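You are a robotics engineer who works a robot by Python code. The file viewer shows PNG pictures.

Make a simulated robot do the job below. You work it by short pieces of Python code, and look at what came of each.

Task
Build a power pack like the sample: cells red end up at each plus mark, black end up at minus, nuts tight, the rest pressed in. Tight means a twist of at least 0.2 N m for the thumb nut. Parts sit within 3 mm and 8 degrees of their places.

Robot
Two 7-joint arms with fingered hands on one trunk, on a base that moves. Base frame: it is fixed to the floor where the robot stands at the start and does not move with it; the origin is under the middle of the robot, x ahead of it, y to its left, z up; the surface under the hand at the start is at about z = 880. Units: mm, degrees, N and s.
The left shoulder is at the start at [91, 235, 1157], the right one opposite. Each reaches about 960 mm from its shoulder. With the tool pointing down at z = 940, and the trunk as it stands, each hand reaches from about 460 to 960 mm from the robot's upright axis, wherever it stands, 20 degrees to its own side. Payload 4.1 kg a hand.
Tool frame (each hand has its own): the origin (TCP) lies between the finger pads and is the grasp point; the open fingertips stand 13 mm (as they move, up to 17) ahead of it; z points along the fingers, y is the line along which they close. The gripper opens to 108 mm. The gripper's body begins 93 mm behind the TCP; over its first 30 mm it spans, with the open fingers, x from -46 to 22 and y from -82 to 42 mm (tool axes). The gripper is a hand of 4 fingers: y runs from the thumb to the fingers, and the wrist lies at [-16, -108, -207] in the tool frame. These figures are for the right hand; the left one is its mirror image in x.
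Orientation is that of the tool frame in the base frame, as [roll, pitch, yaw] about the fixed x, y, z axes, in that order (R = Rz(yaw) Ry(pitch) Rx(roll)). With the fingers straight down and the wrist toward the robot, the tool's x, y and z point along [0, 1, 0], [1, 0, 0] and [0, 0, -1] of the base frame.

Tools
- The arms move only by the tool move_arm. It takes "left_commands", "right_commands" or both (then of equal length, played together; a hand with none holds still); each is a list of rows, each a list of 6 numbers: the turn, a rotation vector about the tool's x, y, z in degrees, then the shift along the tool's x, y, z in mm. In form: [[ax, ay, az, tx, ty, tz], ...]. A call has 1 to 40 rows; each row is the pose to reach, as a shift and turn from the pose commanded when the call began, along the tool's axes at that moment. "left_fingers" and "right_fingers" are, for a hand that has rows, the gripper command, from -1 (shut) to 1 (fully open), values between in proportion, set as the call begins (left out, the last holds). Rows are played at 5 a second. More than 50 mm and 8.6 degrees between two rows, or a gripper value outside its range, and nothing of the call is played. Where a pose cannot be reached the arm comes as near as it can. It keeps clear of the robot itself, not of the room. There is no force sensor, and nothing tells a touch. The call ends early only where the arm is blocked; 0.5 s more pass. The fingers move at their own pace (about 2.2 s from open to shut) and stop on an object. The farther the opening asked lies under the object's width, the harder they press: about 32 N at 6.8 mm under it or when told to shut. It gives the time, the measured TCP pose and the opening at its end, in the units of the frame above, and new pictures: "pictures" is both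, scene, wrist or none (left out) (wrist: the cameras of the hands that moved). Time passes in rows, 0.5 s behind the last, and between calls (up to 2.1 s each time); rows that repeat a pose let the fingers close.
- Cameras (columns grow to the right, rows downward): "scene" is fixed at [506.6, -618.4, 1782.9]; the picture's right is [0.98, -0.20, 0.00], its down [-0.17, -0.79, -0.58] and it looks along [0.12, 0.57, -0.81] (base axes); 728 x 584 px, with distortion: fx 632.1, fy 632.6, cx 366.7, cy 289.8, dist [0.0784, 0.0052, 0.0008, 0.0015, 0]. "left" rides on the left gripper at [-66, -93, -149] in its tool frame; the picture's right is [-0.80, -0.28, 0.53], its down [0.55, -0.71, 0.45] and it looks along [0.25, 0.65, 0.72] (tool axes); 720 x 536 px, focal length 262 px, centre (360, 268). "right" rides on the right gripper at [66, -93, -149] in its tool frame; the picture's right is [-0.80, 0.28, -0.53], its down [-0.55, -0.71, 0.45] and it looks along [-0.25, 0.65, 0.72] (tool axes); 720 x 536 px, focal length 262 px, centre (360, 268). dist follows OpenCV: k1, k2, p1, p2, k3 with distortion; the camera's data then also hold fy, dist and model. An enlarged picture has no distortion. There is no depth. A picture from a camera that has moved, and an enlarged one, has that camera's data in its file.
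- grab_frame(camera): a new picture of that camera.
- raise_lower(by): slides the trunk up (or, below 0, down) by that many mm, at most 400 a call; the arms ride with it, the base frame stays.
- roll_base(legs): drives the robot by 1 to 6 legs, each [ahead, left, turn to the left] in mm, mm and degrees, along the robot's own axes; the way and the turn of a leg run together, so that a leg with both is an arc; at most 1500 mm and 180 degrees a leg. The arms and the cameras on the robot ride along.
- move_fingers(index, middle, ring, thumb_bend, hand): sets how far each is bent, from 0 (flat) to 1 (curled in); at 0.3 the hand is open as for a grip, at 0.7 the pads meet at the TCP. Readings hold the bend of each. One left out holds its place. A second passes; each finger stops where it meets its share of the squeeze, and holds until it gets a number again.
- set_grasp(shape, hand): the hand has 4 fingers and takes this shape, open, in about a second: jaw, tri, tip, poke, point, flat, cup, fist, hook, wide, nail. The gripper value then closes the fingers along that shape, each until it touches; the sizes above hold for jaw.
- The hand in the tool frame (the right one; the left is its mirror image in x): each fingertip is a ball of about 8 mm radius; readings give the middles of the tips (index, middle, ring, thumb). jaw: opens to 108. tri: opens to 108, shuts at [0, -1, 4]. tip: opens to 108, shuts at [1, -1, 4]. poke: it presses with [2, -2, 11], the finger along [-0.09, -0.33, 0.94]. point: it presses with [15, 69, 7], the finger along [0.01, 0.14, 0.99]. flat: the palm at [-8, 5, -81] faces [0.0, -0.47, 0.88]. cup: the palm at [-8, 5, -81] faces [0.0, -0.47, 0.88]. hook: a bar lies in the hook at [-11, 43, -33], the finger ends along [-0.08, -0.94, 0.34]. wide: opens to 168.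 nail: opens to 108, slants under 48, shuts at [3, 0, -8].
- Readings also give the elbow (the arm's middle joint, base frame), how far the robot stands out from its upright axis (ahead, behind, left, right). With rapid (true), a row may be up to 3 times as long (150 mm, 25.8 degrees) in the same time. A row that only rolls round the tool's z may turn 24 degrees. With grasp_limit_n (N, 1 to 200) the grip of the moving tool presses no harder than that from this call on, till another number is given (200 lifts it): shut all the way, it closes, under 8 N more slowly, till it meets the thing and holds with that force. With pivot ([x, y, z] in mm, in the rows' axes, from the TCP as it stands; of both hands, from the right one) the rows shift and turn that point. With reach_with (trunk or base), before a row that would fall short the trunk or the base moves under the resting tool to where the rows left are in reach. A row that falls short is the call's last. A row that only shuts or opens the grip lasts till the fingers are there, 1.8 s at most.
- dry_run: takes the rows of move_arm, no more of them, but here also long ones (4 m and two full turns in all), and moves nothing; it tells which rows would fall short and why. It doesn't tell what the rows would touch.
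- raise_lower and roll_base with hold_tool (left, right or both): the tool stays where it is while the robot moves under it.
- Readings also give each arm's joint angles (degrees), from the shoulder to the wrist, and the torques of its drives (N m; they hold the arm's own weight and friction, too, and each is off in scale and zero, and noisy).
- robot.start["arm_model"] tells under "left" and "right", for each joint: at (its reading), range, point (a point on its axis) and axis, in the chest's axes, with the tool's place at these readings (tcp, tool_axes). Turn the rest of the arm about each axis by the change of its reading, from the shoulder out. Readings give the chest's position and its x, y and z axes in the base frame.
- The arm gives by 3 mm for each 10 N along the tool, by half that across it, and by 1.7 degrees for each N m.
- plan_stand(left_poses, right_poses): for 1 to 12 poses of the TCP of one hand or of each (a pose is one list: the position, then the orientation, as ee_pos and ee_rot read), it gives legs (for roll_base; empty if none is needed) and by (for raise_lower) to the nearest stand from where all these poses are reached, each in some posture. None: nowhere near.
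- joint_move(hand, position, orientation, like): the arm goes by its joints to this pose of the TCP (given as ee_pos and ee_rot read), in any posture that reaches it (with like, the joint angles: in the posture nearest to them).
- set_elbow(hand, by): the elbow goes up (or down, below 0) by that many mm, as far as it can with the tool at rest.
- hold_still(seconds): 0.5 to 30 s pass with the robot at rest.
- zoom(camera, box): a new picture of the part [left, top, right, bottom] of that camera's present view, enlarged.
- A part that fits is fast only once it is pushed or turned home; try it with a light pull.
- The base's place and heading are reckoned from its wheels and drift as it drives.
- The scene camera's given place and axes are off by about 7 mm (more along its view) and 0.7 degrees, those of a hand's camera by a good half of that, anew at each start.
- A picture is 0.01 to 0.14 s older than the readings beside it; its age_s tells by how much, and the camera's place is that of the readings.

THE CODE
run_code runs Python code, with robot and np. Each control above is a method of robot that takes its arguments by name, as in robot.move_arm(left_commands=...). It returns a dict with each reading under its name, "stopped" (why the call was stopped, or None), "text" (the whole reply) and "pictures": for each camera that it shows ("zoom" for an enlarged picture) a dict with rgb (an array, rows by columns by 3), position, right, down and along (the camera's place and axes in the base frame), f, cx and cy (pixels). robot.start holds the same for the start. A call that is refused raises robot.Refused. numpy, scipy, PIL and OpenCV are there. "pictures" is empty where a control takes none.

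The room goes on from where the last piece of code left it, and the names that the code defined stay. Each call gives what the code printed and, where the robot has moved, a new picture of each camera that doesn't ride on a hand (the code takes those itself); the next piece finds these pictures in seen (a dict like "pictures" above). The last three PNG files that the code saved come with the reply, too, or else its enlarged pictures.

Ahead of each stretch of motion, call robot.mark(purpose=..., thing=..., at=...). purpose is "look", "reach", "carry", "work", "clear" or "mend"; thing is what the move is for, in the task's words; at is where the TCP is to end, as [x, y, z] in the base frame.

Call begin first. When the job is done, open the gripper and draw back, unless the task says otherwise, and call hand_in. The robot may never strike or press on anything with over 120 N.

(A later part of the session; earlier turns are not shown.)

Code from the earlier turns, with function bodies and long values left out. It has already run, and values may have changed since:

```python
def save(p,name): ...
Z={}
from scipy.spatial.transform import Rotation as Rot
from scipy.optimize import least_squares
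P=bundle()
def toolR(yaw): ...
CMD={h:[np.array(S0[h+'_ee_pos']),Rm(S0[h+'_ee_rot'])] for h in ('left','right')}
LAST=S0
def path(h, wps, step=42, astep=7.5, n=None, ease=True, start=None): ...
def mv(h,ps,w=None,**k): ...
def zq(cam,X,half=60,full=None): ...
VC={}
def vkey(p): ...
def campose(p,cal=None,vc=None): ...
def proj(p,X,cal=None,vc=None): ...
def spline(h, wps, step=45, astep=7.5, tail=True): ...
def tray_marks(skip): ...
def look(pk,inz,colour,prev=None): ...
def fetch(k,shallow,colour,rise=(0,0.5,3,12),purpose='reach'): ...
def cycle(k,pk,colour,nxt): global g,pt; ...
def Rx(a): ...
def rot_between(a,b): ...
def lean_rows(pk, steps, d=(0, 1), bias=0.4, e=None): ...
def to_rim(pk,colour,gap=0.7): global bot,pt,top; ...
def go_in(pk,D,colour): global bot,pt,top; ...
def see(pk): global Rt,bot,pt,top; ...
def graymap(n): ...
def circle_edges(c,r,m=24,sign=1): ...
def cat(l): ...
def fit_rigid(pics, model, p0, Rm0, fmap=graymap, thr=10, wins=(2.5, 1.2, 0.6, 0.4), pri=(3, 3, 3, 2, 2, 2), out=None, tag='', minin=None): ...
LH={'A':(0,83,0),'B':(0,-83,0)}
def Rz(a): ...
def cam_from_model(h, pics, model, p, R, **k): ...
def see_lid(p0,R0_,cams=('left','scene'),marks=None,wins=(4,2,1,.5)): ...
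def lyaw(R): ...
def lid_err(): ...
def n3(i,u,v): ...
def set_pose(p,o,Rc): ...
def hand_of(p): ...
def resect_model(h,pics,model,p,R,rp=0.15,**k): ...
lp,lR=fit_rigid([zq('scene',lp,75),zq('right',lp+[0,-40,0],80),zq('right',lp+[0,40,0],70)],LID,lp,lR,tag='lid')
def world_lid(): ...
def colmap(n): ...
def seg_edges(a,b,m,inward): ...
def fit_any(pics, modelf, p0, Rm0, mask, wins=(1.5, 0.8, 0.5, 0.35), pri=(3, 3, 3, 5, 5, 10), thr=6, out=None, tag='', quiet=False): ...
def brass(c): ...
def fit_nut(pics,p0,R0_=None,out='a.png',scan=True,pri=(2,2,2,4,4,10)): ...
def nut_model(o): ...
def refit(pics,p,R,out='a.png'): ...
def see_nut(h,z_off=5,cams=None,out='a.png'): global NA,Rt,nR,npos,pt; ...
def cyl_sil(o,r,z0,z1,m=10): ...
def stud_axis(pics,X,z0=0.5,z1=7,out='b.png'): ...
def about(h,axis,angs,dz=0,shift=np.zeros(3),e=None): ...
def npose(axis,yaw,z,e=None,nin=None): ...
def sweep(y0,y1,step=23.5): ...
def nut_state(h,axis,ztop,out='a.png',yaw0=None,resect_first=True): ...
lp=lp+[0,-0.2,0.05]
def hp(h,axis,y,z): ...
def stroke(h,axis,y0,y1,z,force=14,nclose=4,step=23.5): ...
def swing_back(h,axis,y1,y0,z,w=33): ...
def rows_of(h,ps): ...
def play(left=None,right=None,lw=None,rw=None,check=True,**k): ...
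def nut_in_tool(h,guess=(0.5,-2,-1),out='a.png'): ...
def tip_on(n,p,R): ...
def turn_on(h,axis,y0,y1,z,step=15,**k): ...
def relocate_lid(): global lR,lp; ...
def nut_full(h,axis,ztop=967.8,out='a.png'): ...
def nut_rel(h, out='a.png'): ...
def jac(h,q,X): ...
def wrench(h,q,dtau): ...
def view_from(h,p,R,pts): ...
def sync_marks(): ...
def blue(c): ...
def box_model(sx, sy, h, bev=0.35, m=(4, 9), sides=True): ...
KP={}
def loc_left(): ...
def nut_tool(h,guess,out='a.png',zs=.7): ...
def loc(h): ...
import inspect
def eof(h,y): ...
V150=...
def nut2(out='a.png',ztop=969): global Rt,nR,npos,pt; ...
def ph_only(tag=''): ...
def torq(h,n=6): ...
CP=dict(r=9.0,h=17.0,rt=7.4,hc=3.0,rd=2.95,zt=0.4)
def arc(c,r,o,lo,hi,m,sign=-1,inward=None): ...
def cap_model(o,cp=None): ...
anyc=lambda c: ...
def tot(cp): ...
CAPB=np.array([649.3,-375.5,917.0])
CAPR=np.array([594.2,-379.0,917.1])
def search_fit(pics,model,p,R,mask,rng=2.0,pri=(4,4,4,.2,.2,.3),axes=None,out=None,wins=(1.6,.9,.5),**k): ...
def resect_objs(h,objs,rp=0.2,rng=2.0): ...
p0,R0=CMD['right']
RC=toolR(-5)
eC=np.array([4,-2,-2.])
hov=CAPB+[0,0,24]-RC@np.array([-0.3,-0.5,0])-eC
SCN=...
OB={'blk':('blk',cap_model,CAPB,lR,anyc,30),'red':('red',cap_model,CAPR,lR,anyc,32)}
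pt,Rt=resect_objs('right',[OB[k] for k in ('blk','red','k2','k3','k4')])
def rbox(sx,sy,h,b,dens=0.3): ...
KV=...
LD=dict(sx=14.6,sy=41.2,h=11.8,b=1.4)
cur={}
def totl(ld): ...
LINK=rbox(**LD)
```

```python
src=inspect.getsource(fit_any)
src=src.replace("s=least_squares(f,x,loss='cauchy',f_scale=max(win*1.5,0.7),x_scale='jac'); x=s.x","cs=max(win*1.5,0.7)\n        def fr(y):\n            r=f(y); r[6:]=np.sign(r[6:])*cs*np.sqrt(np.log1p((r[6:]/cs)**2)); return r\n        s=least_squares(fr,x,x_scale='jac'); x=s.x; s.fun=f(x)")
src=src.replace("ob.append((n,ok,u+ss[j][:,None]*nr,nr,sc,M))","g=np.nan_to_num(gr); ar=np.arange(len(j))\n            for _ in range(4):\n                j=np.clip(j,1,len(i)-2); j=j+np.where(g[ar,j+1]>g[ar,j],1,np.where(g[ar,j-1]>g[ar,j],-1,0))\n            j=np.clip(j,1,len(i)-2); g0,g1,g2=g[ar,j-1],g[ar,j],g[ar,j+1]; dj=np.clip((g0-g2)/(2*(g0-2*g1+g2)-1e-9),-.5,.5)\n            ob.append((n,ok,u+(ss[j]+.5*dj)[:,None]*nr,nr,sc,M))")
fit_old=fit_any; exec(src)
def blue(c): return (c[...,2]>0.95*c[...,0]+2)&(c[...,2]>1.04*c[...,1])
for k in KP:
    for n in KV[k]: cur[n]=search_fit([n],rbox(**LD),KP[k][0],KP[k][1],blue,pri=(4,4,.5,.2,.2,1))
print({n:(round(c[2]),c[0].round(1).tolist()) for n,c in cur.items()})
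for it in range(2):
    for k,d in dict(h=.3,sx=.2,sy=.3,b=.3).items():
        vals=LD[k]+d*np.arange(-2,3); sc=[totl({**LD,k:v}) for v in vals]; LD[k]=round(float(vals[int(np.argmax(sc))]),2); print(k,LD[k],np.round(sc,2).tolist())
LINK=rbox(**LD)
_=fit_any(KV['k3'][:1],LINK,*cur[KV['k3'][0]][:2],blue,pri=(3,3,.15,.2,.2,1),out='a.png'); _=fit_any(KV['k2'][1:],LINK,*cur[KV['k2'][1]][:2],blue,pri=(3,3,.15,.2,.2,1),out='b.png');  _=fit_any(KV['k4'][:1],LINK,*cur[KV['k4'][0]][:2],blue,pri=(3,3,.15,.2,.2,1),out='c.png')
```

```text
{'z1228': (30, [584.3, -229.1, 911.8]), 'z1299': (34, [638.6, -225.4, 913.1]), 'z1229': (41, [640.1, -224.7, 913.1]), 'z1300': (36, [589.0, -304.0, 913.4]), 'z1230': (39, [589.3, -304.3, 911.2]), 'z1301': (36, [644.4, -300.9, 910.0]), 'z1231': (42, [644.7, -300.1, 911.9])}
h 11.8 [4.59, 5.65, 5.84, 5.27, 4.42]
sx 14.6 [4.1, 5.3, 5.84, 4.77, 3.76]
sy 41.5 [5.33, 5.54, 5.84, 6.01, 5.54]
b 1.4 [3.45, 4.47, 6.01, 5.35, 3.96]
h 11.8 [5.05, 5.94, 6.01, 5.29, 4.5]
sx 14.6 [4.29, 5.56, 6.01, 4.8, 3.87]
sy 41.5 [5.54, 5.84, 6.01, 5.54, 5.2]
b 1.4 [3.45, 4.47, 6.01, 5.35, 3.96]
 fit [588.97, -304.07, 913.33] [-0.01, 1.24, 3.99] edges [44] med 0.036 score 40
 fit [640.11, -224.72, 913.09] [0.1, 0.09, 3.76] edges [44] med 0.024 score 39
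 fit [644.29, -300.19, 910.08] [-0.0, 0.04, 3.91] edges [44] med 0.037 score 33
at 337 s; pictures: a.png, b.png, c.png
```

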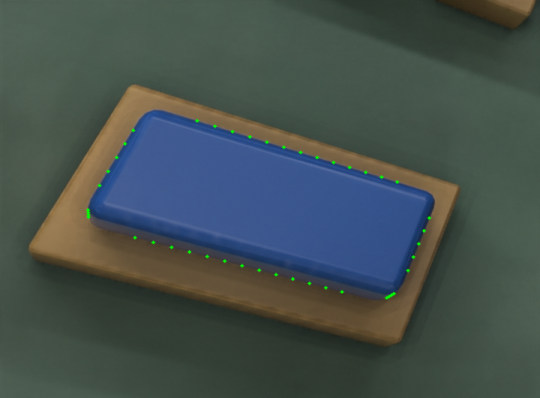

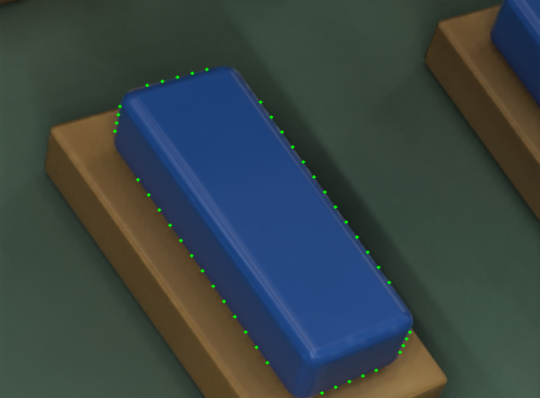

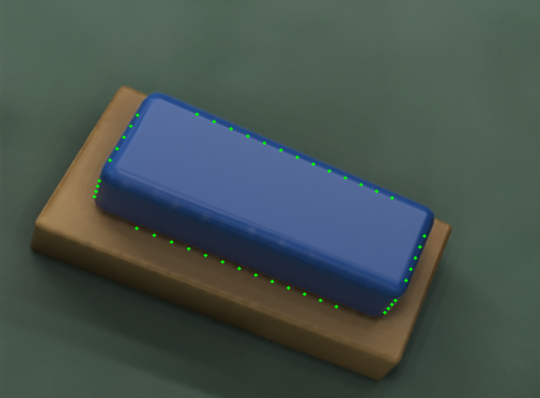

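```python
src=src.replace("*mask(np.nan_to_num(pr[:,i+pad]))","*mask(np.nan_to_num(pr[:,i+pad]))*(1 if not getattr(mask,'outer',None) else mask.outer(np.nan_to_num(pr[:,i-int(pad*.6)])))")
exec(src)
blue.outer=lambda c:~((c[...,2]>1.3*c[...,0]+4)&(c[...,2]>1.2*c[...,1]))
LD=dict(sx=14.6,sy=41.5,h=11.8,b=1.4)
for k in KP:
    for n in KV[k]: cur[n]=search_fit([n],rbox(**LD),KP[k][0],KP[k][1],blue,pri=(4,4,.5,.2,.2,1))
print({n:(round(c[2]),c[0].round(1).tolist()) for n,c in cur.items()})
for it in range(2):
    for k,d in dict(h=.3,sx=.2,sy=.3,b=.3).items():
        vals=LD[k]+d*np.arange(-2,3); sc=[totl({**LD,k:v}) for v in vals]; LD[k]=round(float(vals[int(np.argmax(sc))]),2)
print(LD); LINK=rbox(**LD)
for k in KP: OB[k]=(k,LINK,KP[k][0],KP[k][1],blue,65)
pt,Rt=resect_objs('right',[OB[k] for k in ('blk','red','k2','k3','k4')])
print('cap in tool',Rt.T@(CAPB-pt))
_=search_fit(KV['k4'][:1],LINK,*KP['k4'],blue,pri=(3,3,.5,.2,.2,1),out='c.png')
```

```text
{'z1228': (36, [584.6, -228.8, 912.3]), 'z1299': (37, [638.6, -225.6, 913.1]), 'z1229': (41, [639.9, -225.0, 912.5]), 'z1300': (40, [589.0, -304.1, 913.0]), 'z1230': (41, [588.9, -304.8, 910.8]), 'z1301': (39, [643.8, -300.3, 912.9]), 'z1231': (40, [644.5, -300.5, 911.4])}
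{'sx': 14.6, 'sy': 41.5, 'h': 11.8, 'b': 1.4}
blk 70 [-1.1 -0.8  3.6]; red 60 [-1.1 -0.6  3.9]; k2 37 [-1.2 -1.5  3.7]; k3 40 [-1.1 -1.3  4. ]; k4 40 [-1.4 -1.3  4.7]; 
res [0.04, 0.08, 0.16, -0.06, 0.06, 0.01, -0.06, -0.15, -0.28, 0.14] right tcp [ 648.3 -377.   937.8] [-179.94, 0.22, 84.9] arm [ 2.5 -3.7 -5.2]
cap in tool [ 1.6  0.9 20.8]
at 337 s; pictures: c.png
```

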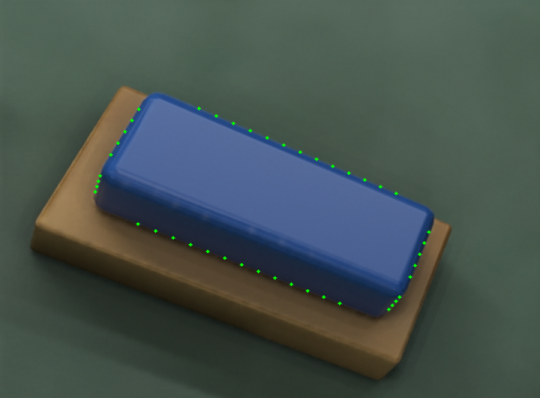

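```python
p0,R0=CMD['right']; d=Rt@(Rt.T@(CAPB-pt)-np.array([-0.3,-0.5,-2.3]))
g=(p0+d,R0)
robot.mark(purpose='reach',thing='black cap',at=g[0].tolist())
mv('right',path('right',[(p0+d*[1,1,.4],R0),g],n=3))
mv('right',[g]*4,w=0,grasp_limit_n=14)
pt,Rt=resect_objs('right',[OB[k] for k in ('red','k2','k3','k4')])
n=zq('right',CAPB-[0,0,6],34)
p1,R1,s=search_fit([n],cap_model,CAPB,lR,anyc,rng=1.0,pri=(2,2,.5,1,1,.01),out='a.png'); print(p1,Rt.T@(p1-pt),s)
```

```text
right t 337.4 pos [ 648.9 -372.7  919.3] err [ 1.6 -1.2 -0.6] rot [180.0, 0.0, 84.8] rerr [-0.0, -0.0, -0.2] w 35.4 tips [[9.2, 24.7, 4.0], [-9.3, 27.2, 4.2], [-27.0, -8.0, -60.3], [-2.8, -25.6, 3.7]]
right t 339.5 pos [ 648.6 -372.8  919.6] err [ 1.3 -1.3 -0.3] rot [180.0, 0.0, 84.8] rerr [-0.0, -0.0, -0.2] w 7.8 tips [[9.0, 8.6, 3.8], [-10.1, 10.2, 5.7], [-26.2, -8.0, -64.5], [-0.5, -13.6, 2.8]]
red 62 [-2.3  0.   2.6]; k2 37 [-2.3 -0.8  2.8]; k3 41 [-2.3 -0.6  3. ]; k4 40 [-2.6 -0.7  3.7]; 
res [0.23, -0.03, 0.05, 0.02, -0.06, -0.15, -0.27, 0.16] right tcp [ 650.7 -374.7  916.2] [-179.92, 0.14, 84.89] arm [ 3.4 -3.2 -3.6]
[ 648.7 -376.   916.5] [-1.4 -2.  -0.3] 45.17476525269384
at 340 s; pictures: scene, a.png
```

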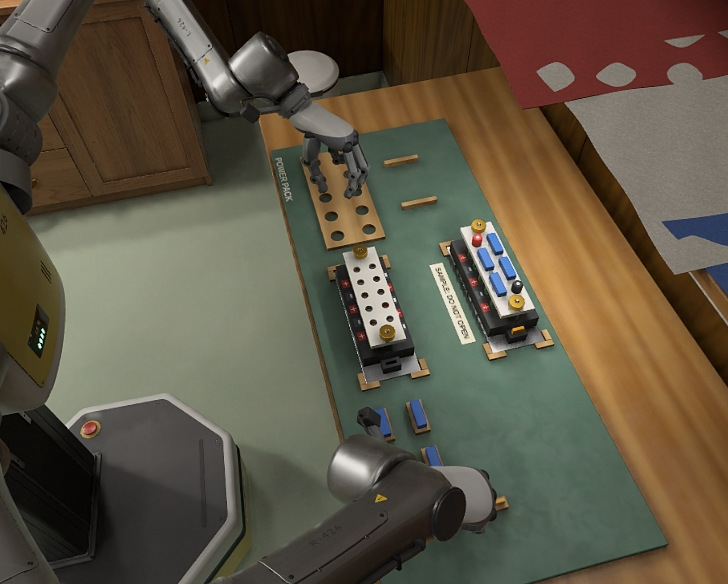

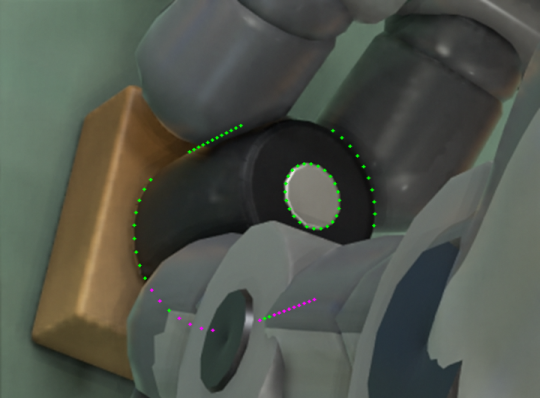

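```python
print(LH)
def hole(k): return lp+lR@np.r_[np.array(LH[k],float)[:2],0]
p0,R0=CMD['right']; eL=np.array([4.4,-2.3,-2.8]); cin=np.array([-1.2,-1.8,-0.6])
RC=toolR(0); hov=hole('R5' if 'R5' in LH else 'hR5')+[0,0,36]-RC@cin-eL
robot.mark(purpose='carry',thing='black cap',at=hov.tolist())
rows=path('right',[(p0+[0,0,16],R0)],n=3,ease=False); rows[0]=(p0+[0,0,3],R0); rows[1]=(p0+[0,0,8],R0)
CMD['right'],keep=[rows[-1][0],R0],CMD['right']
rows+=spline('right',[(p0+[0,0,45],R0),(np.r_[hov[0]+5,hov[1]-110,1010],RC),(hov+[0,0,19],RC),(hov,RC)])
CMD['right']=keep
mv('right',rows)
pt,Rt=loc('right'); loc('left')
X=pt+Rt@cin
A=[zq('right',X-[0,0,10],40),zq('left',X-[0,0,18],30),zq('scene',X-[0,0,18],22)]
for n,f in zip(A,'abc'): save(Z[n],f+'.png')
```

```text
{'A': (0, 83, 0), 'B': (0, -83, 0), 'L1': (-13.5, 54, 0), 'R1': (13.5, 54, 0), 'L2': (-13.5, 27, 0), 'R2': (13.5, 27, 0), 'L3': (-13.5, 0, 0), 'R3': (13.5, 0, 0), 'L4': (-13.5, -27, 0), 'R4': (13.5, -27, 0), 'L5': (-13.5, -54, 0), 'R5': (13.5, -54, 0)}
right t 343.4 pos [628.2 -75.7 991.6] err [3.2 0.4 0.6] rot [-180.0, 0.2, 89.9] rerr [-0.2, 0.0, -0.1] w 8.7 tips [[8.7, 8.4, 3.9], [-8.5, 11.0, 4.2], [-26.8, -3.3, -70.8], [-0.5, -15.4, 3.4]]
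 fit [629.15, -78.58, 992.72] [-0.12, -0.32, 0.04] edges [138, 140] med 0.034
right tcp [630.  -79.1 989.8] [-179.58, 0.13, 89.96] given [629.6 -78.8 991.3] arm [ 4.9 -2.9 -1.2]
 fit [593.53, 191.96, 985.46] [-0.13, -0.09, -0.14] edges [159, 151] med 0.031
left tcp [590.8 188.7 984.4] [173.75, 13.55, 64.39] given [592.2 190.3 984.9] arm [ 0.8 -1.3 -0.6]
at 343 s; pictures: scene, a.png, b.png, c.png
```

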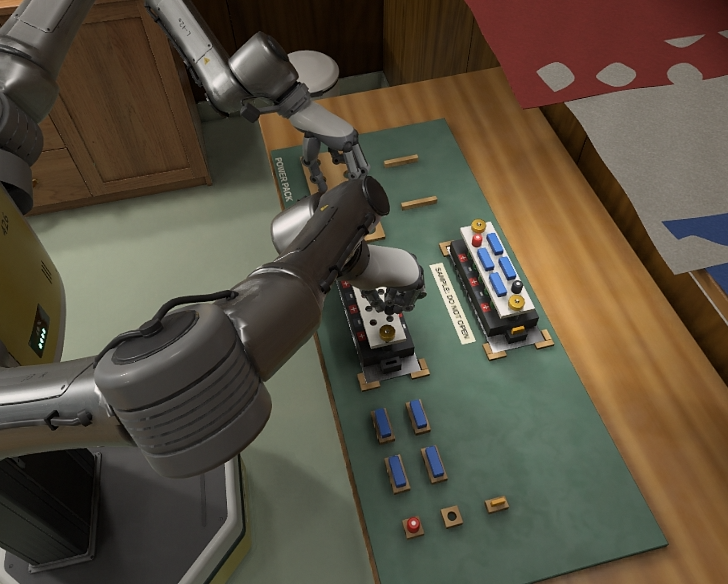

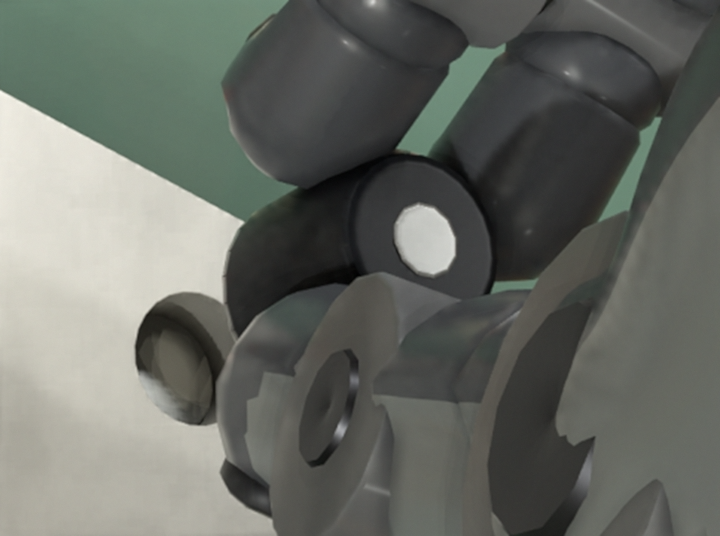

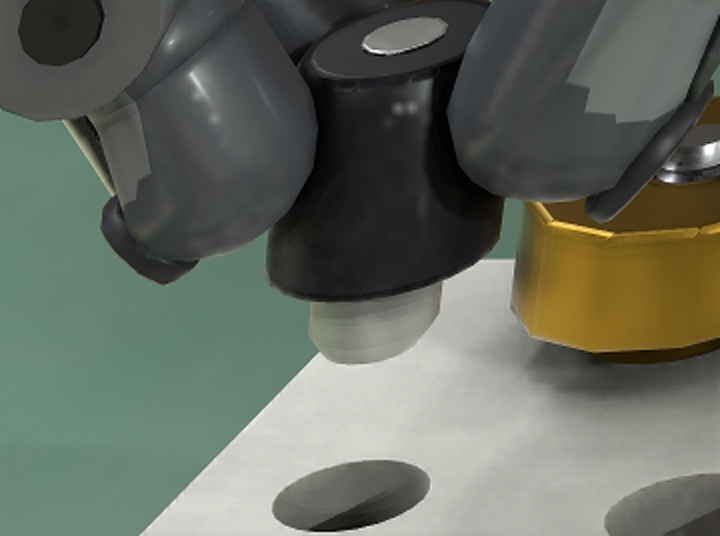

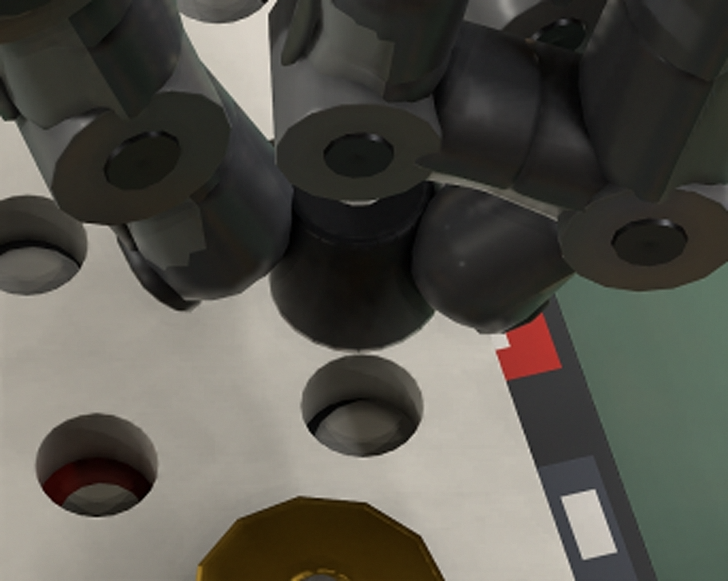

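```python
def cap_model2(o):
    c=CP
    E=[cyl_sil(o,c['r'],-c['h']+0.7,-c['h']+7,m=8),circle_edges([0,0,0],c['rd'],24,-1),arc([0,0,-c['h']],c['r']-.15,o,-70,70,20)]
    if o[2]<0.8*np.linalg.norm(o[:2]): E.append(cyl_sil(o,PINR,-c['h']-5,-c['h']-1,m=6))
    return cat(E)
PINR=4.9
def fit_multi(pics,model,X,R,mask,out='a.png',pri=(2.5,2.5,2.5,5,5,.01),d=1.2,dts=((0,0,0),)):
    best=max((fit_any(pics,model,X+np.array(v)*d,Rot.from_rotvec(np.radians(dt)).as_matrix()@R,mask,quiet=True,wins=(1.8,1.1,.6,.4),pri=pri) for v in ((0,0,0),(1,0,0),(-1,0,0),(0,1,0),(0,-1,0),(0,0,1),(0,0,-1)) for dt in dts),key=lambda t:t[2])
    return fit_any(pics,model,best[0],best[1],mask,wins=(.6,.4,.3),pri=pri,out=out)[:2]
cp_,cR=fit_multi(A,cap_model2,X,lR,anyc)
print('in tool',Rt.T@(cp_-pt),'pin end - hole',lR.T@(cp_-24*cR[:,2]-hole('R5')))
```

```text
fit [626.75, -79.64, 991.95] [0.99, -0.33, 3.39] edges [44, 57, 30] med 0.063 score 101
in tool [-0.6 -3.2 -2.1] pin end - hole [-0.8  0.6 15.1]
at 343 s; pictures: a.png
```

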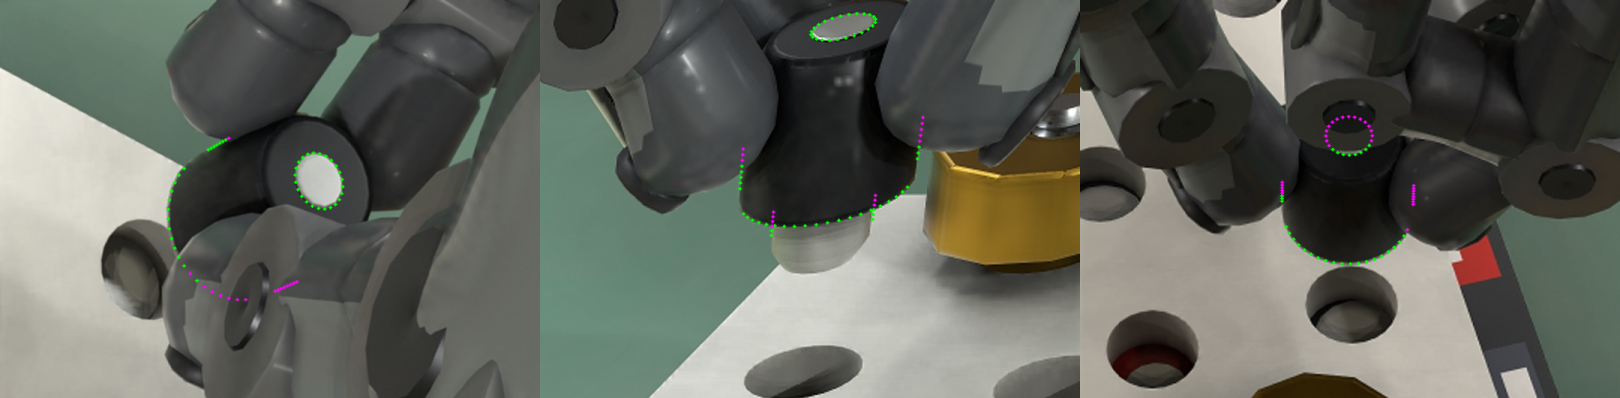

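```python
o,Rc=campose(Z[A[1]]); dv=np.r_[(o-cp_)[:2],0]; dv/=np.linalg.norm(dv)
for L in (24,25,26,27): print(L,proj(Z[A[1]],cp_-L*cR[:,2]+4.3*dv))
PL=26.0
def cap_model2(o):
    c=CP
    E=[cyl_sil(o,c['r'],-c['h']+0.7,-c['h']+5,m=8),circle_edges([0,0,0],c['rd'],24,-1),arc([0,0,-c['h']],c['r']-.15,o,-70,70,20)]
    return cat(E)
def see_cap(k,cams=('right','left','scene'),out='a.png'):
    global pt,Rt,cp_,cR,A,cin,cRin
    pt,Rt=loc('right'); loc('left'); X=pt+Rt@cin
    A=[n for n in (zq(c,X-[0,0,{'right':8,'left':15,'scene':14}[c]],{'right':40,'left':30,'scene':22}[c]) for c in cams) if n]
    cp_,cR=fit_multi(A,cap_model2,X,Rt@cRin,anyc,out=out); cin=Rt.T@(cp_-pt); cRin=Rt.T@cR
    print('in tool',cin,'pin end - hole',lR.T@(cp_-PL*cR[:,2]-hole(k)),'top - hole',lR.T@(cp_-hole(k)))
cin=Rt.T@(cp_-pt); cRin=Rt.T@cR
p0,R0=CMD['right']; d=hole('R5')+2.0*lR[:,2]-(cp_-PL*cR[:,2])
robot.mark(purpose='carry',thing='black cap',at=(p0+d).tolist())
mv('right',path('right',[(p0+d,R0)],n=3))
see_cap('R5')
```

```text
24 [369.3 355.9]
25 [368.1 367.5]
26 [366.8 379. ]
27 [365.6 390.5]
right t 344.5 pos [626.6 -76.8 979.6] err [ 0.8 -0.2 -0.3] rot [-180.0, 0.2, 89.9] rerr [-0.2, 0.0, -0.1] w 9.0 tips [[8.7, 8.4, 3.9], [-9.6, 10.7, 3.2], [-26.8, -3.3, -70.8], [-0.5, -15.4, 3.4]]
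 fit [627.01, -80.36, 980.6] [-0.18, -0.25, -0.05] edges [131, 135] med 0.033
right tcp [629.2 -80.  978.2] [-179.6, 0.1, 89.99] given [628.1 -80.2 979.4] arm [ 3.4 -3.4 -1.7]
 fit [593.38, 191.98, 985.44] [-0.11, -0.09, -0.14] edges [159, 151] med 0.031
left tcp [590.9 188.6 984.2] [173.74, 13.57, 64.37] given [592.1 190.3 984.8] arm [ 0.9 -1.4 -0.8]
 fit [626.22, -80.79, 980.45] [0.37, -0.14, 3.42] edges [43, 53, 33] med 0.075 score 95
in tool [-0.8 -3.  -2.3] pin end - hole [-1.4 -0.9  1.6] top - hole [-1.6 -0.9 27.6]
at 344 s; pictures: scene, a.png
```

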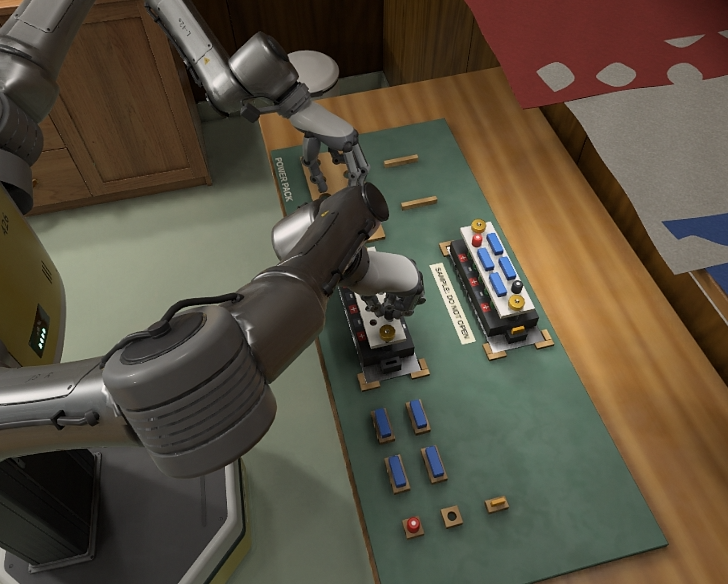

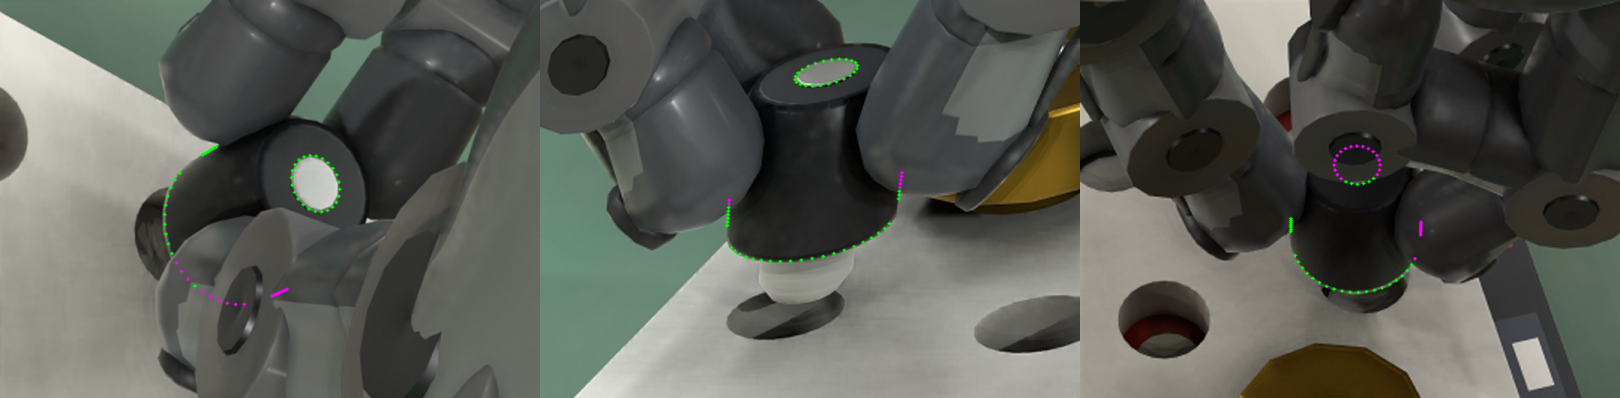

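```python
PL=24.7
p0,R0=CMD['right']; d=hole('R5')-3.0*lR[:,2]-(cp_-PL*cR[:,2])
robot.mark(purpose='carry',thing='black cap',at=(p0+d).tolist())
mv('right',[(p0+d*[1,1,.1],R0),(p0+d*[1,1,.5],R0),(p0+d,R0)])
see_cap('R5'); print(LAST['right_joint torques']); T0=np.array(LAST['right_joint torques'])
```

```text
right t 345.6 pos [630.2 -74.8 974.9] err [3.  0.7 0.9] rot [-179.9, 0.2, 89.9] rerr [-0.2, 0.1, -0.1] w 9.3 tips [[8.7, 8.4, 3.9], [-9.6, 10.7, 3.2], [-26.8, -3.3, -70.8], [-0.5, -15.4, 3.4]]
 fit [632.78, -79.17, 975.36] [-0.09, -0.23, -0.16] edges [132, 119] med 0.033
right tcp [630.7 -78.4 972.9] [-179.56, 0.11, 89.97] given [631.7 -78.8 974.1] arm [ 3.5 -2.8 -1.1]
 fit [593.59, 192.03, 985.42] [-0.1, -0.08, -0.13] edges [159, 148] med 0.032
left tcp [590.9 188.7 984.2] [173.73, 13.57, 64.37] given [592.2 190.4 984.8] arm [ 0.9 -1.3 -0.8]
 fit [627.62, -79.28, 975.14] [0.21, -0.23, 3.4] edges [44, 52, 33] med 0.061 score 95
in tool [-0.9 -3.1 -2.3] pin end - hole [ 0.1  0.4 -2.4] top - hole [-0.1  0.5 22.3]
[21.57, 5.63, 7.31, -3.88, 0.02, -0.18, 0.03]
at 346 s; pictures: scene, a.png
```

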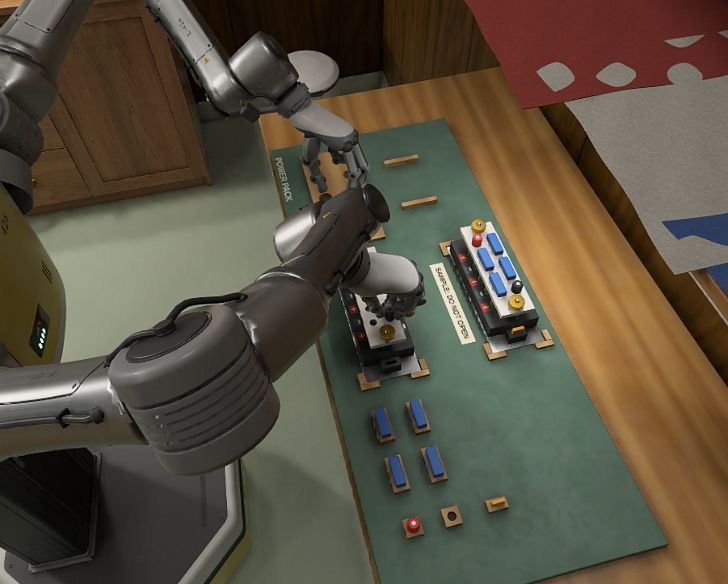

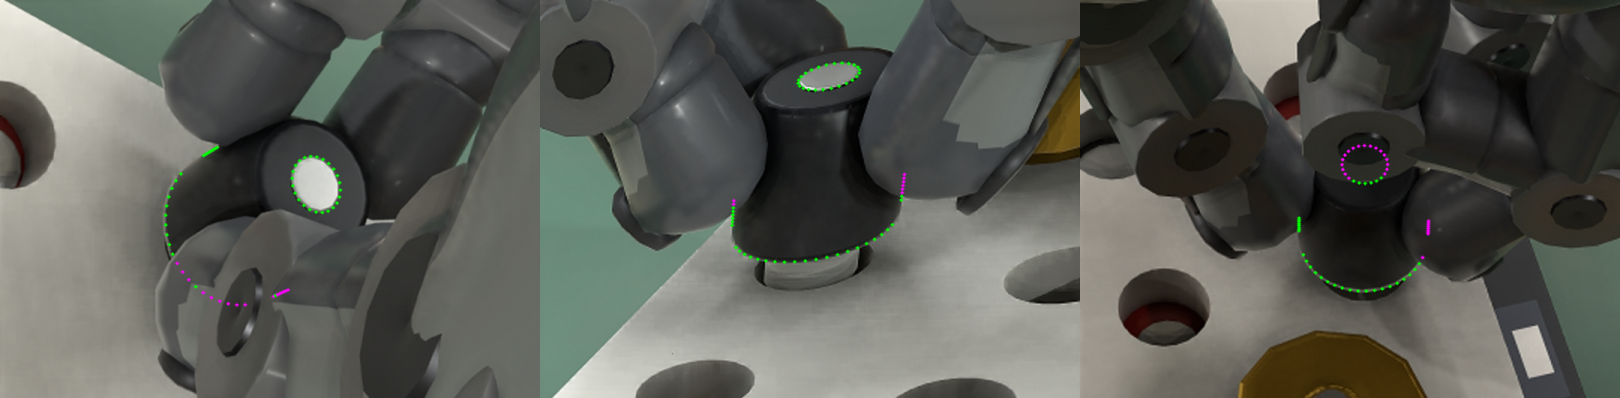

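```python
p0,R0=CMD['right']; d=-lR[:,2]*9.0+np.array([0.1,-0.3,0])
robot.mark(purpose='work',thing='black cap',at=(p0+d).tolist())
mv('right',[(p0+d*f,R0) for f in (.15,.4,.6,.8,1)],w=0,grasp_limit_n=28)
see_cap('R5'); print(LAST['right_joint torques']); wrench('right',LAST['right_joint angles'],np.array(LAST['right_joint torques'])-T0)
```

```text
right t 347.1 pos [630.  -76.4 969.3] err [ 2.8 -0.6  4.3] rot [179.9, 0.2, 89.8] rerr [-0.2, -0.1, -0.2] w 7.0 tips [[9.8, 6.2, 3.5], [-10.2, 11.6, 3.6], [-26.8, -3.3, -70.8], [1.2, -12.8, 1.8]]
 fit [631.11, -79.64, 967.4] [-0.18, -0.23, -0.05] edges [124, 117] med 0.031
right tcp [630.7 -79.9 967.3] [-179.76, 0.19, 89.89] given [630.9 -79.8 967.3] arm [ 3.5 -4.1  2.3]
 fit [590.6, 194.93, 985.58] [-0.05, -0.17, -0.06] edges [164, 133] med 0.033
left tcp [590.4 188.  984.3] [173.69, 13.54, 64.36] given [590.5 191.5 985. ] arm [ 0.4 -2.  -0.7]
 fit [628.2, -80.03, 970.75] [-0.69, 0.82, 3.33] edges [43, 44, 28] med 0.09 score 74
in tool [-0.2 -2.5 -3.5] pin end - hole [ 0.2 -0.8 -6.8] top - hole [ 0.5 -0.3 17.9]
[18.26, 2.5, 5.91, -2.55, 0.48, -0.82, 0.15]
hand exerts F [ 0.9  3.6 -8.2] T [-0.0, 0.0, -0.06] +- 0.09 res [-0.35, 0.24, 0.18, 0.11, -0.01, 0.0, -0.0]
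at 347 s; pictures: scene, a.png
```

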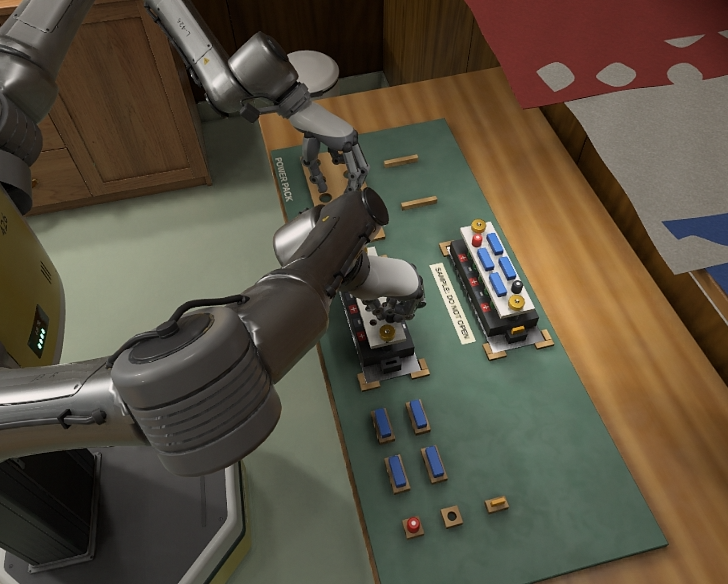

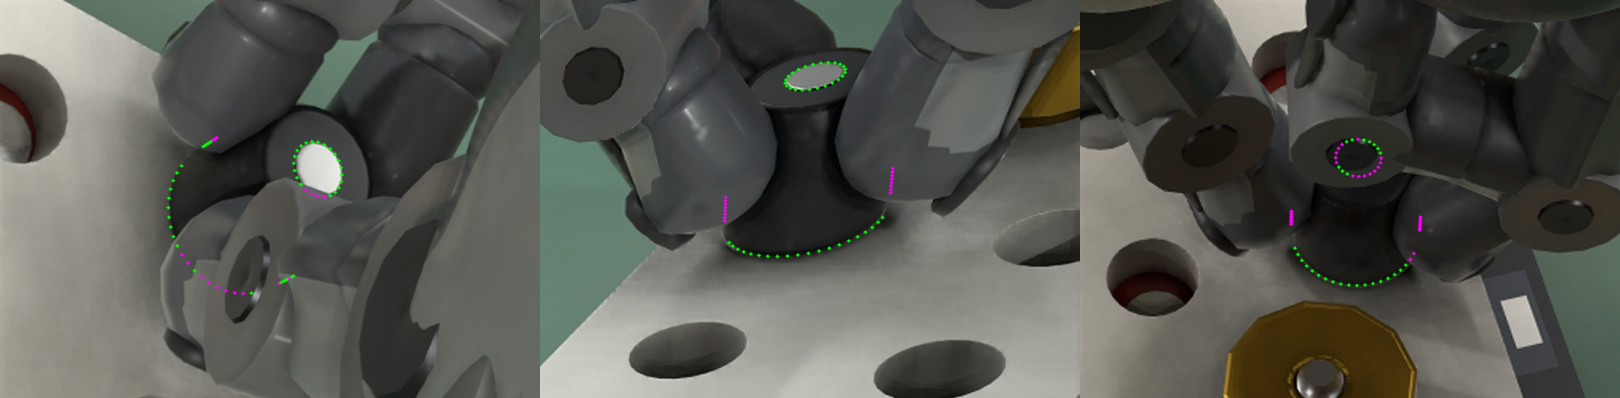

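```python
save(Z[A[1]],'b.png')
p0,R0=CMD['right']; d=-lR[:,2]*4.0+np.array([0,0.3,0])
robot.mark(purpose='work',thing='black cap',at=(p0+d).tolist())
mv('right',[(p0+d*f,R0) for f in (.35,.7,1)])
see_cap('R5'); print(LAST['right_joint torques']); wrench('right',LAST['right_joint angles'],np.array(LAST['right_joint torques'])-T0)
save(Z[A[1]],'c.png')
```

```text
right t 348.2 pos [630.3 -76.4 968.9] err [ 3.1 -1.   7.9] rot [179.7, 0.2, 89.8] rerr [-0.2, -0.3, -0.2] w 6.5 tips [[9.8, 6.2, 3.5], [-10.0, 9.8, 4.9], [-26.8, -3.3, -70.8], [1.2, -12.8, 1.8]]
 fit [632.33, -82.72, 967.07] [-0.07, -0.27, 0.01] edges [121, 118] med 0.032
right tcp [631.  -79.8 967. ] [-180.0, 0.24, 89.88] given [631.7 -81.2 967. ] arm [ 3.8 -4.3  6. ]
 fit [590.13, 194.82, 985.85] [-0.05, -0.16, -0.06] edges [167, 134] med 0.031
left tcp [590.1 188.1 984.6] [173.65, 13.52, 64.35] given [590.1 191.5 985.2] arm [ 0.1 -1.9 -0.4]
 fit [628.1, -80.0, 970.77] [-0.72, -0.53, 3.32] edges [35, 44, 32] med 0.07 score 76
in tool [-0.3 -2.9 -3.8] pin end - hole [ 0.7 -0.8 -6.8] top - hole [ 0.4 -0.3 18. ]
[14.21, 1.18, 4.14, -1.75, 0.82, -0.89, 0.05]
hand exerts F [  0.8   4.3 -15. ] T [0.01, 0.02, 0.03] +- 0.09 res [0.2, -0.18, 0.03, 0.74, -0.04, 0.01, 0.0]
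at 348 s; pictures: scene, b.png, a.png, c.png
```

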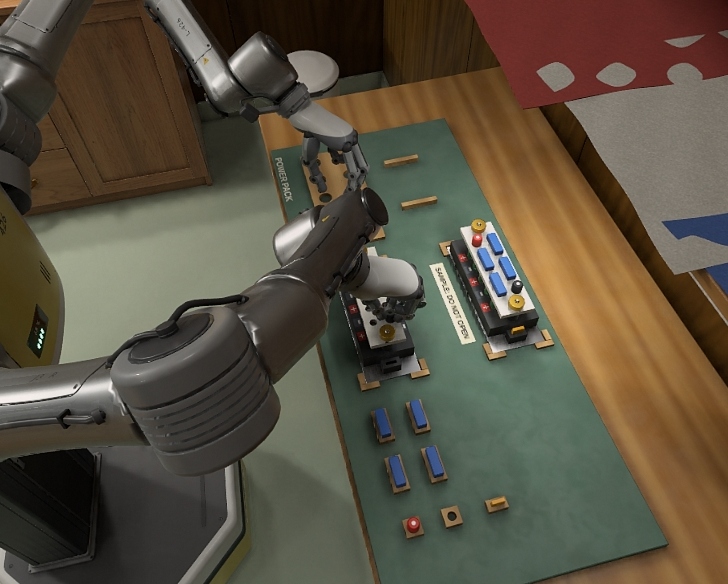

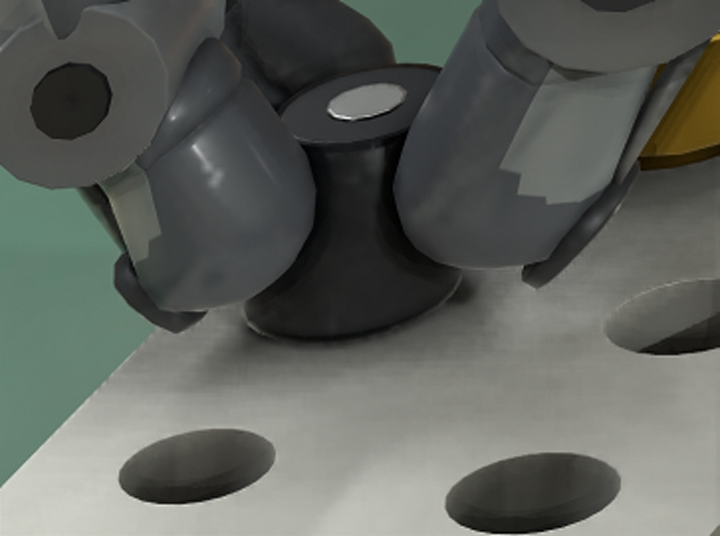

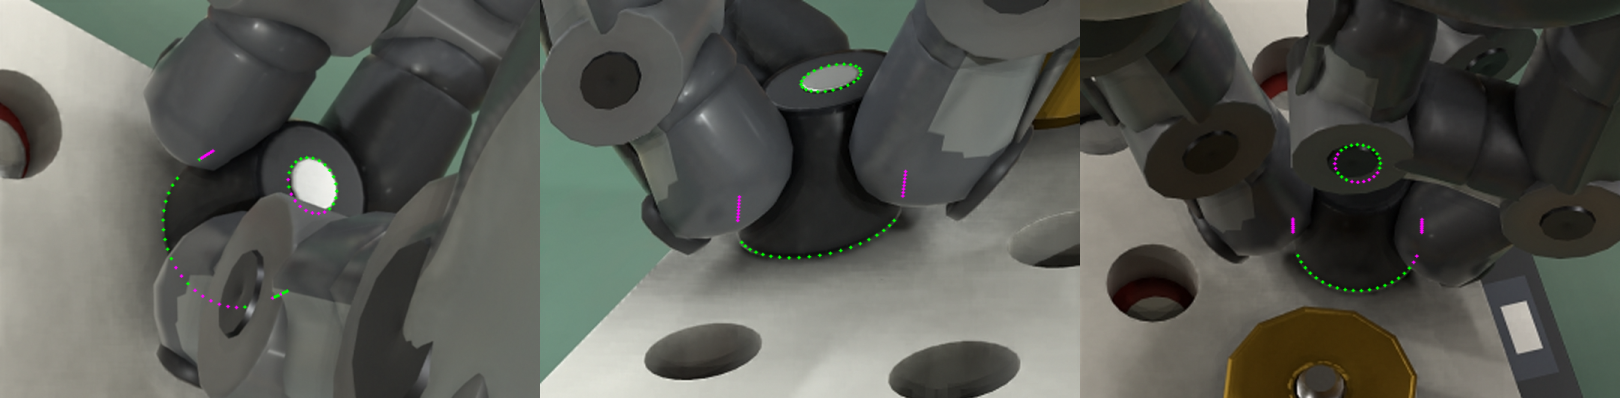

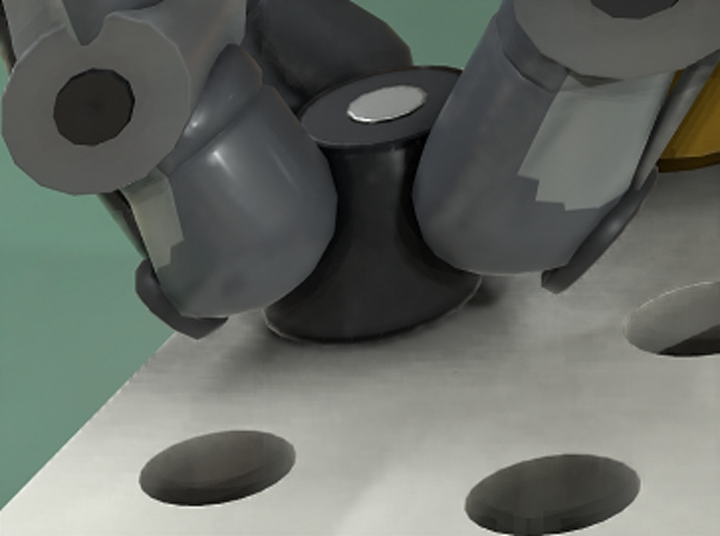

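```python
print(P['sRed'],P['sBlk'])
S1=[zq('left',P['sRed']-[0,0,12],22),zq('right',P['sRed']-[0,0,12],25),zq('right',P['sBlk']-[0,0,12],25)]
for n,f in zip(S1,'abc'):
    if n: save(Z[n],f+'.png')
```

```text
[805.3  40.1 970.5] [839.1 -66.3 970.2]
at 348 s; pictures: a.png, b.png, c.png
```

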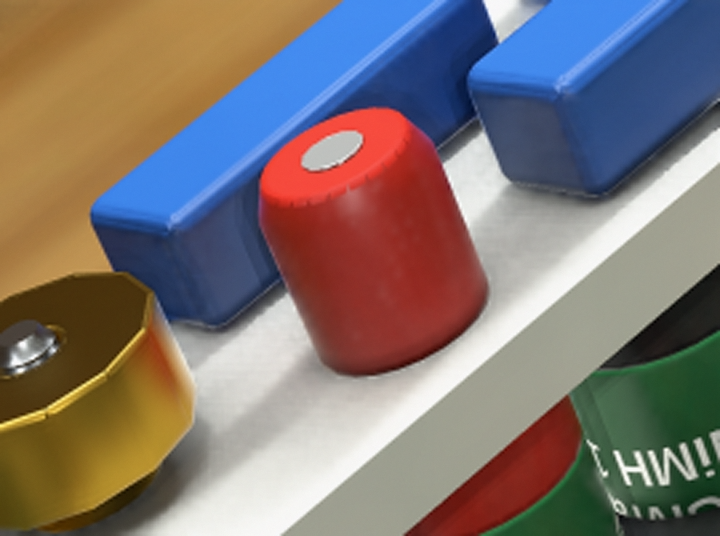

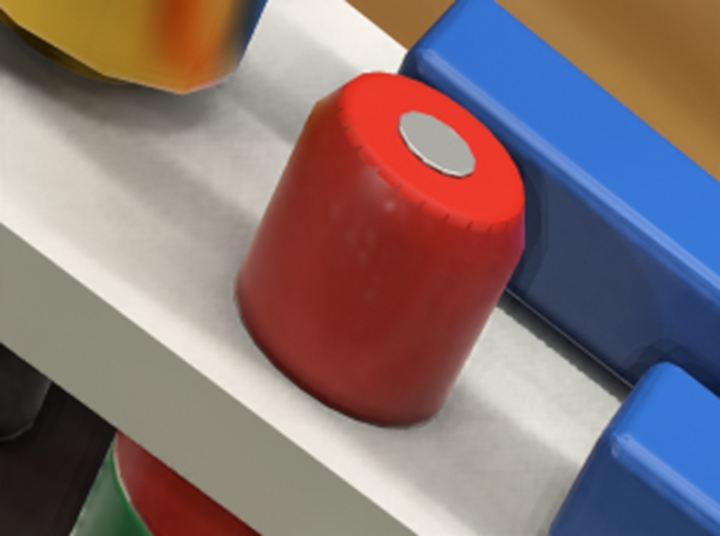

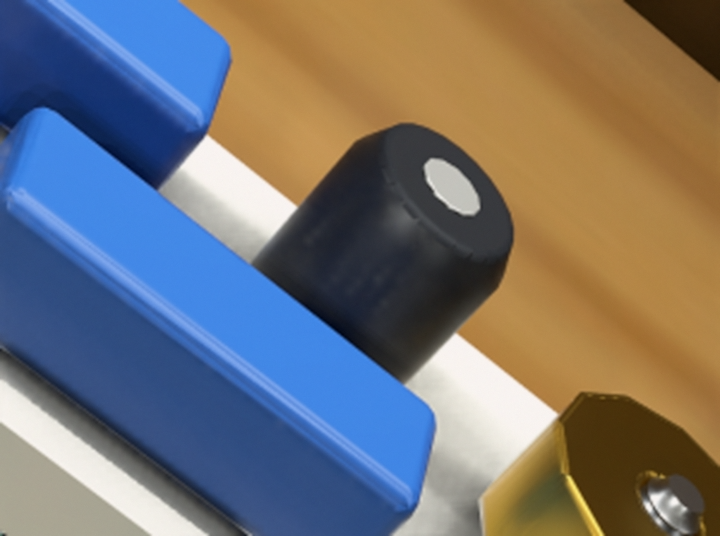

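```python
def ease_and_pull(thing,up,pull=4.5,lim=2.5):
    p0,R0=CMD['right']; robot.mark(purpose='work',thing=thing,at=(p0+lR[:,2]*(up+pull)).tolist())
    mv('right',[(p0+lR[:,2]*up*f,R0) for f in (.55,1)])
    p0,R0=CMD['right']
    mv('right',[(p0,R0)]*2+[(p0+lR[:,2]*pull*f,R0) for f in (.3,.65,1)],w=0,grasp_limit_n=lim)
ease_and_pull('black cap',6.5)
cin=cin+[0,0,3.5]
see_cap('R5'); print(LAST['right_joint torques']); wrench('right',LAST['right_joint angles'],np.array(LAST['right_joint torques'])-T0)
```

```text
right t 349.1 pos [630.2 -76.  969.4] err [ 3.  -0.5  1.9] rot [180.0, 0.0, 89.9] rerr [0.0, -0.0, -0.1] w 6.5 tips [[9.8, 6.2, 3.5], [-10.0, 9.8, 4.9], [-26.8, -3.3, -70.8], [1.2, -12.8, 1.8]]
right t 350.6 pos [630.2 -76.6 971.7] err [ 3.  -1.1 -0.3] rot [-179.8, 0.2, 89.9] rerr [-0.2, 0.2, -0.1] w 7.6 tips [[10.2, 8.2, 4.3], [-8.5, 10.6, 5.4], [-27.5, -5.8, -66.7], [-0.1, -15.9, 2.5]]
 fit [629.34, -79.1, 971.95] [-0.08, -0.28, -0.03] edges [127, 116] med 0.031
right tcp [631.3 -79.5 969.3] [-179.51, 0.22, 89.92] given [630.3 -79.3 970.6] arm [ 4.  -4.  -2.7]
 fit [590.03, 194.22, 985.0] [-0.01, -0.09, -0.04] edges [162, 133] med 0.031
left tcp [591.  188.1 984.2] [173.72, 13.57, 64.37] given [590.5 191.2 984.6] arm [ 1.  -1.9 -0.8]
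 fit [628.19, -80.03, 970.73] [-0.47, -0.35, 3.36] edges [46, 57, 30] med 0.09 score 88
in tool [-0.5 -3.1 -1.4] pin end - hole [ 0.7 -0.7 -6.8] top - hole [ 0.5 -0.3 17.9]
[22.96, 5.28, 8.97, -4.11, 0.28, -0.77, 0.11]
hand exerts F [-0.8  2.2  2.3] T [0.01, 0.01, 0.03] +- 0.09 res [0.09, -0.18, 0.03, 0.35, -0.02, 0.01, 0.0]
at 351 s; pictures: scene, a.png
```

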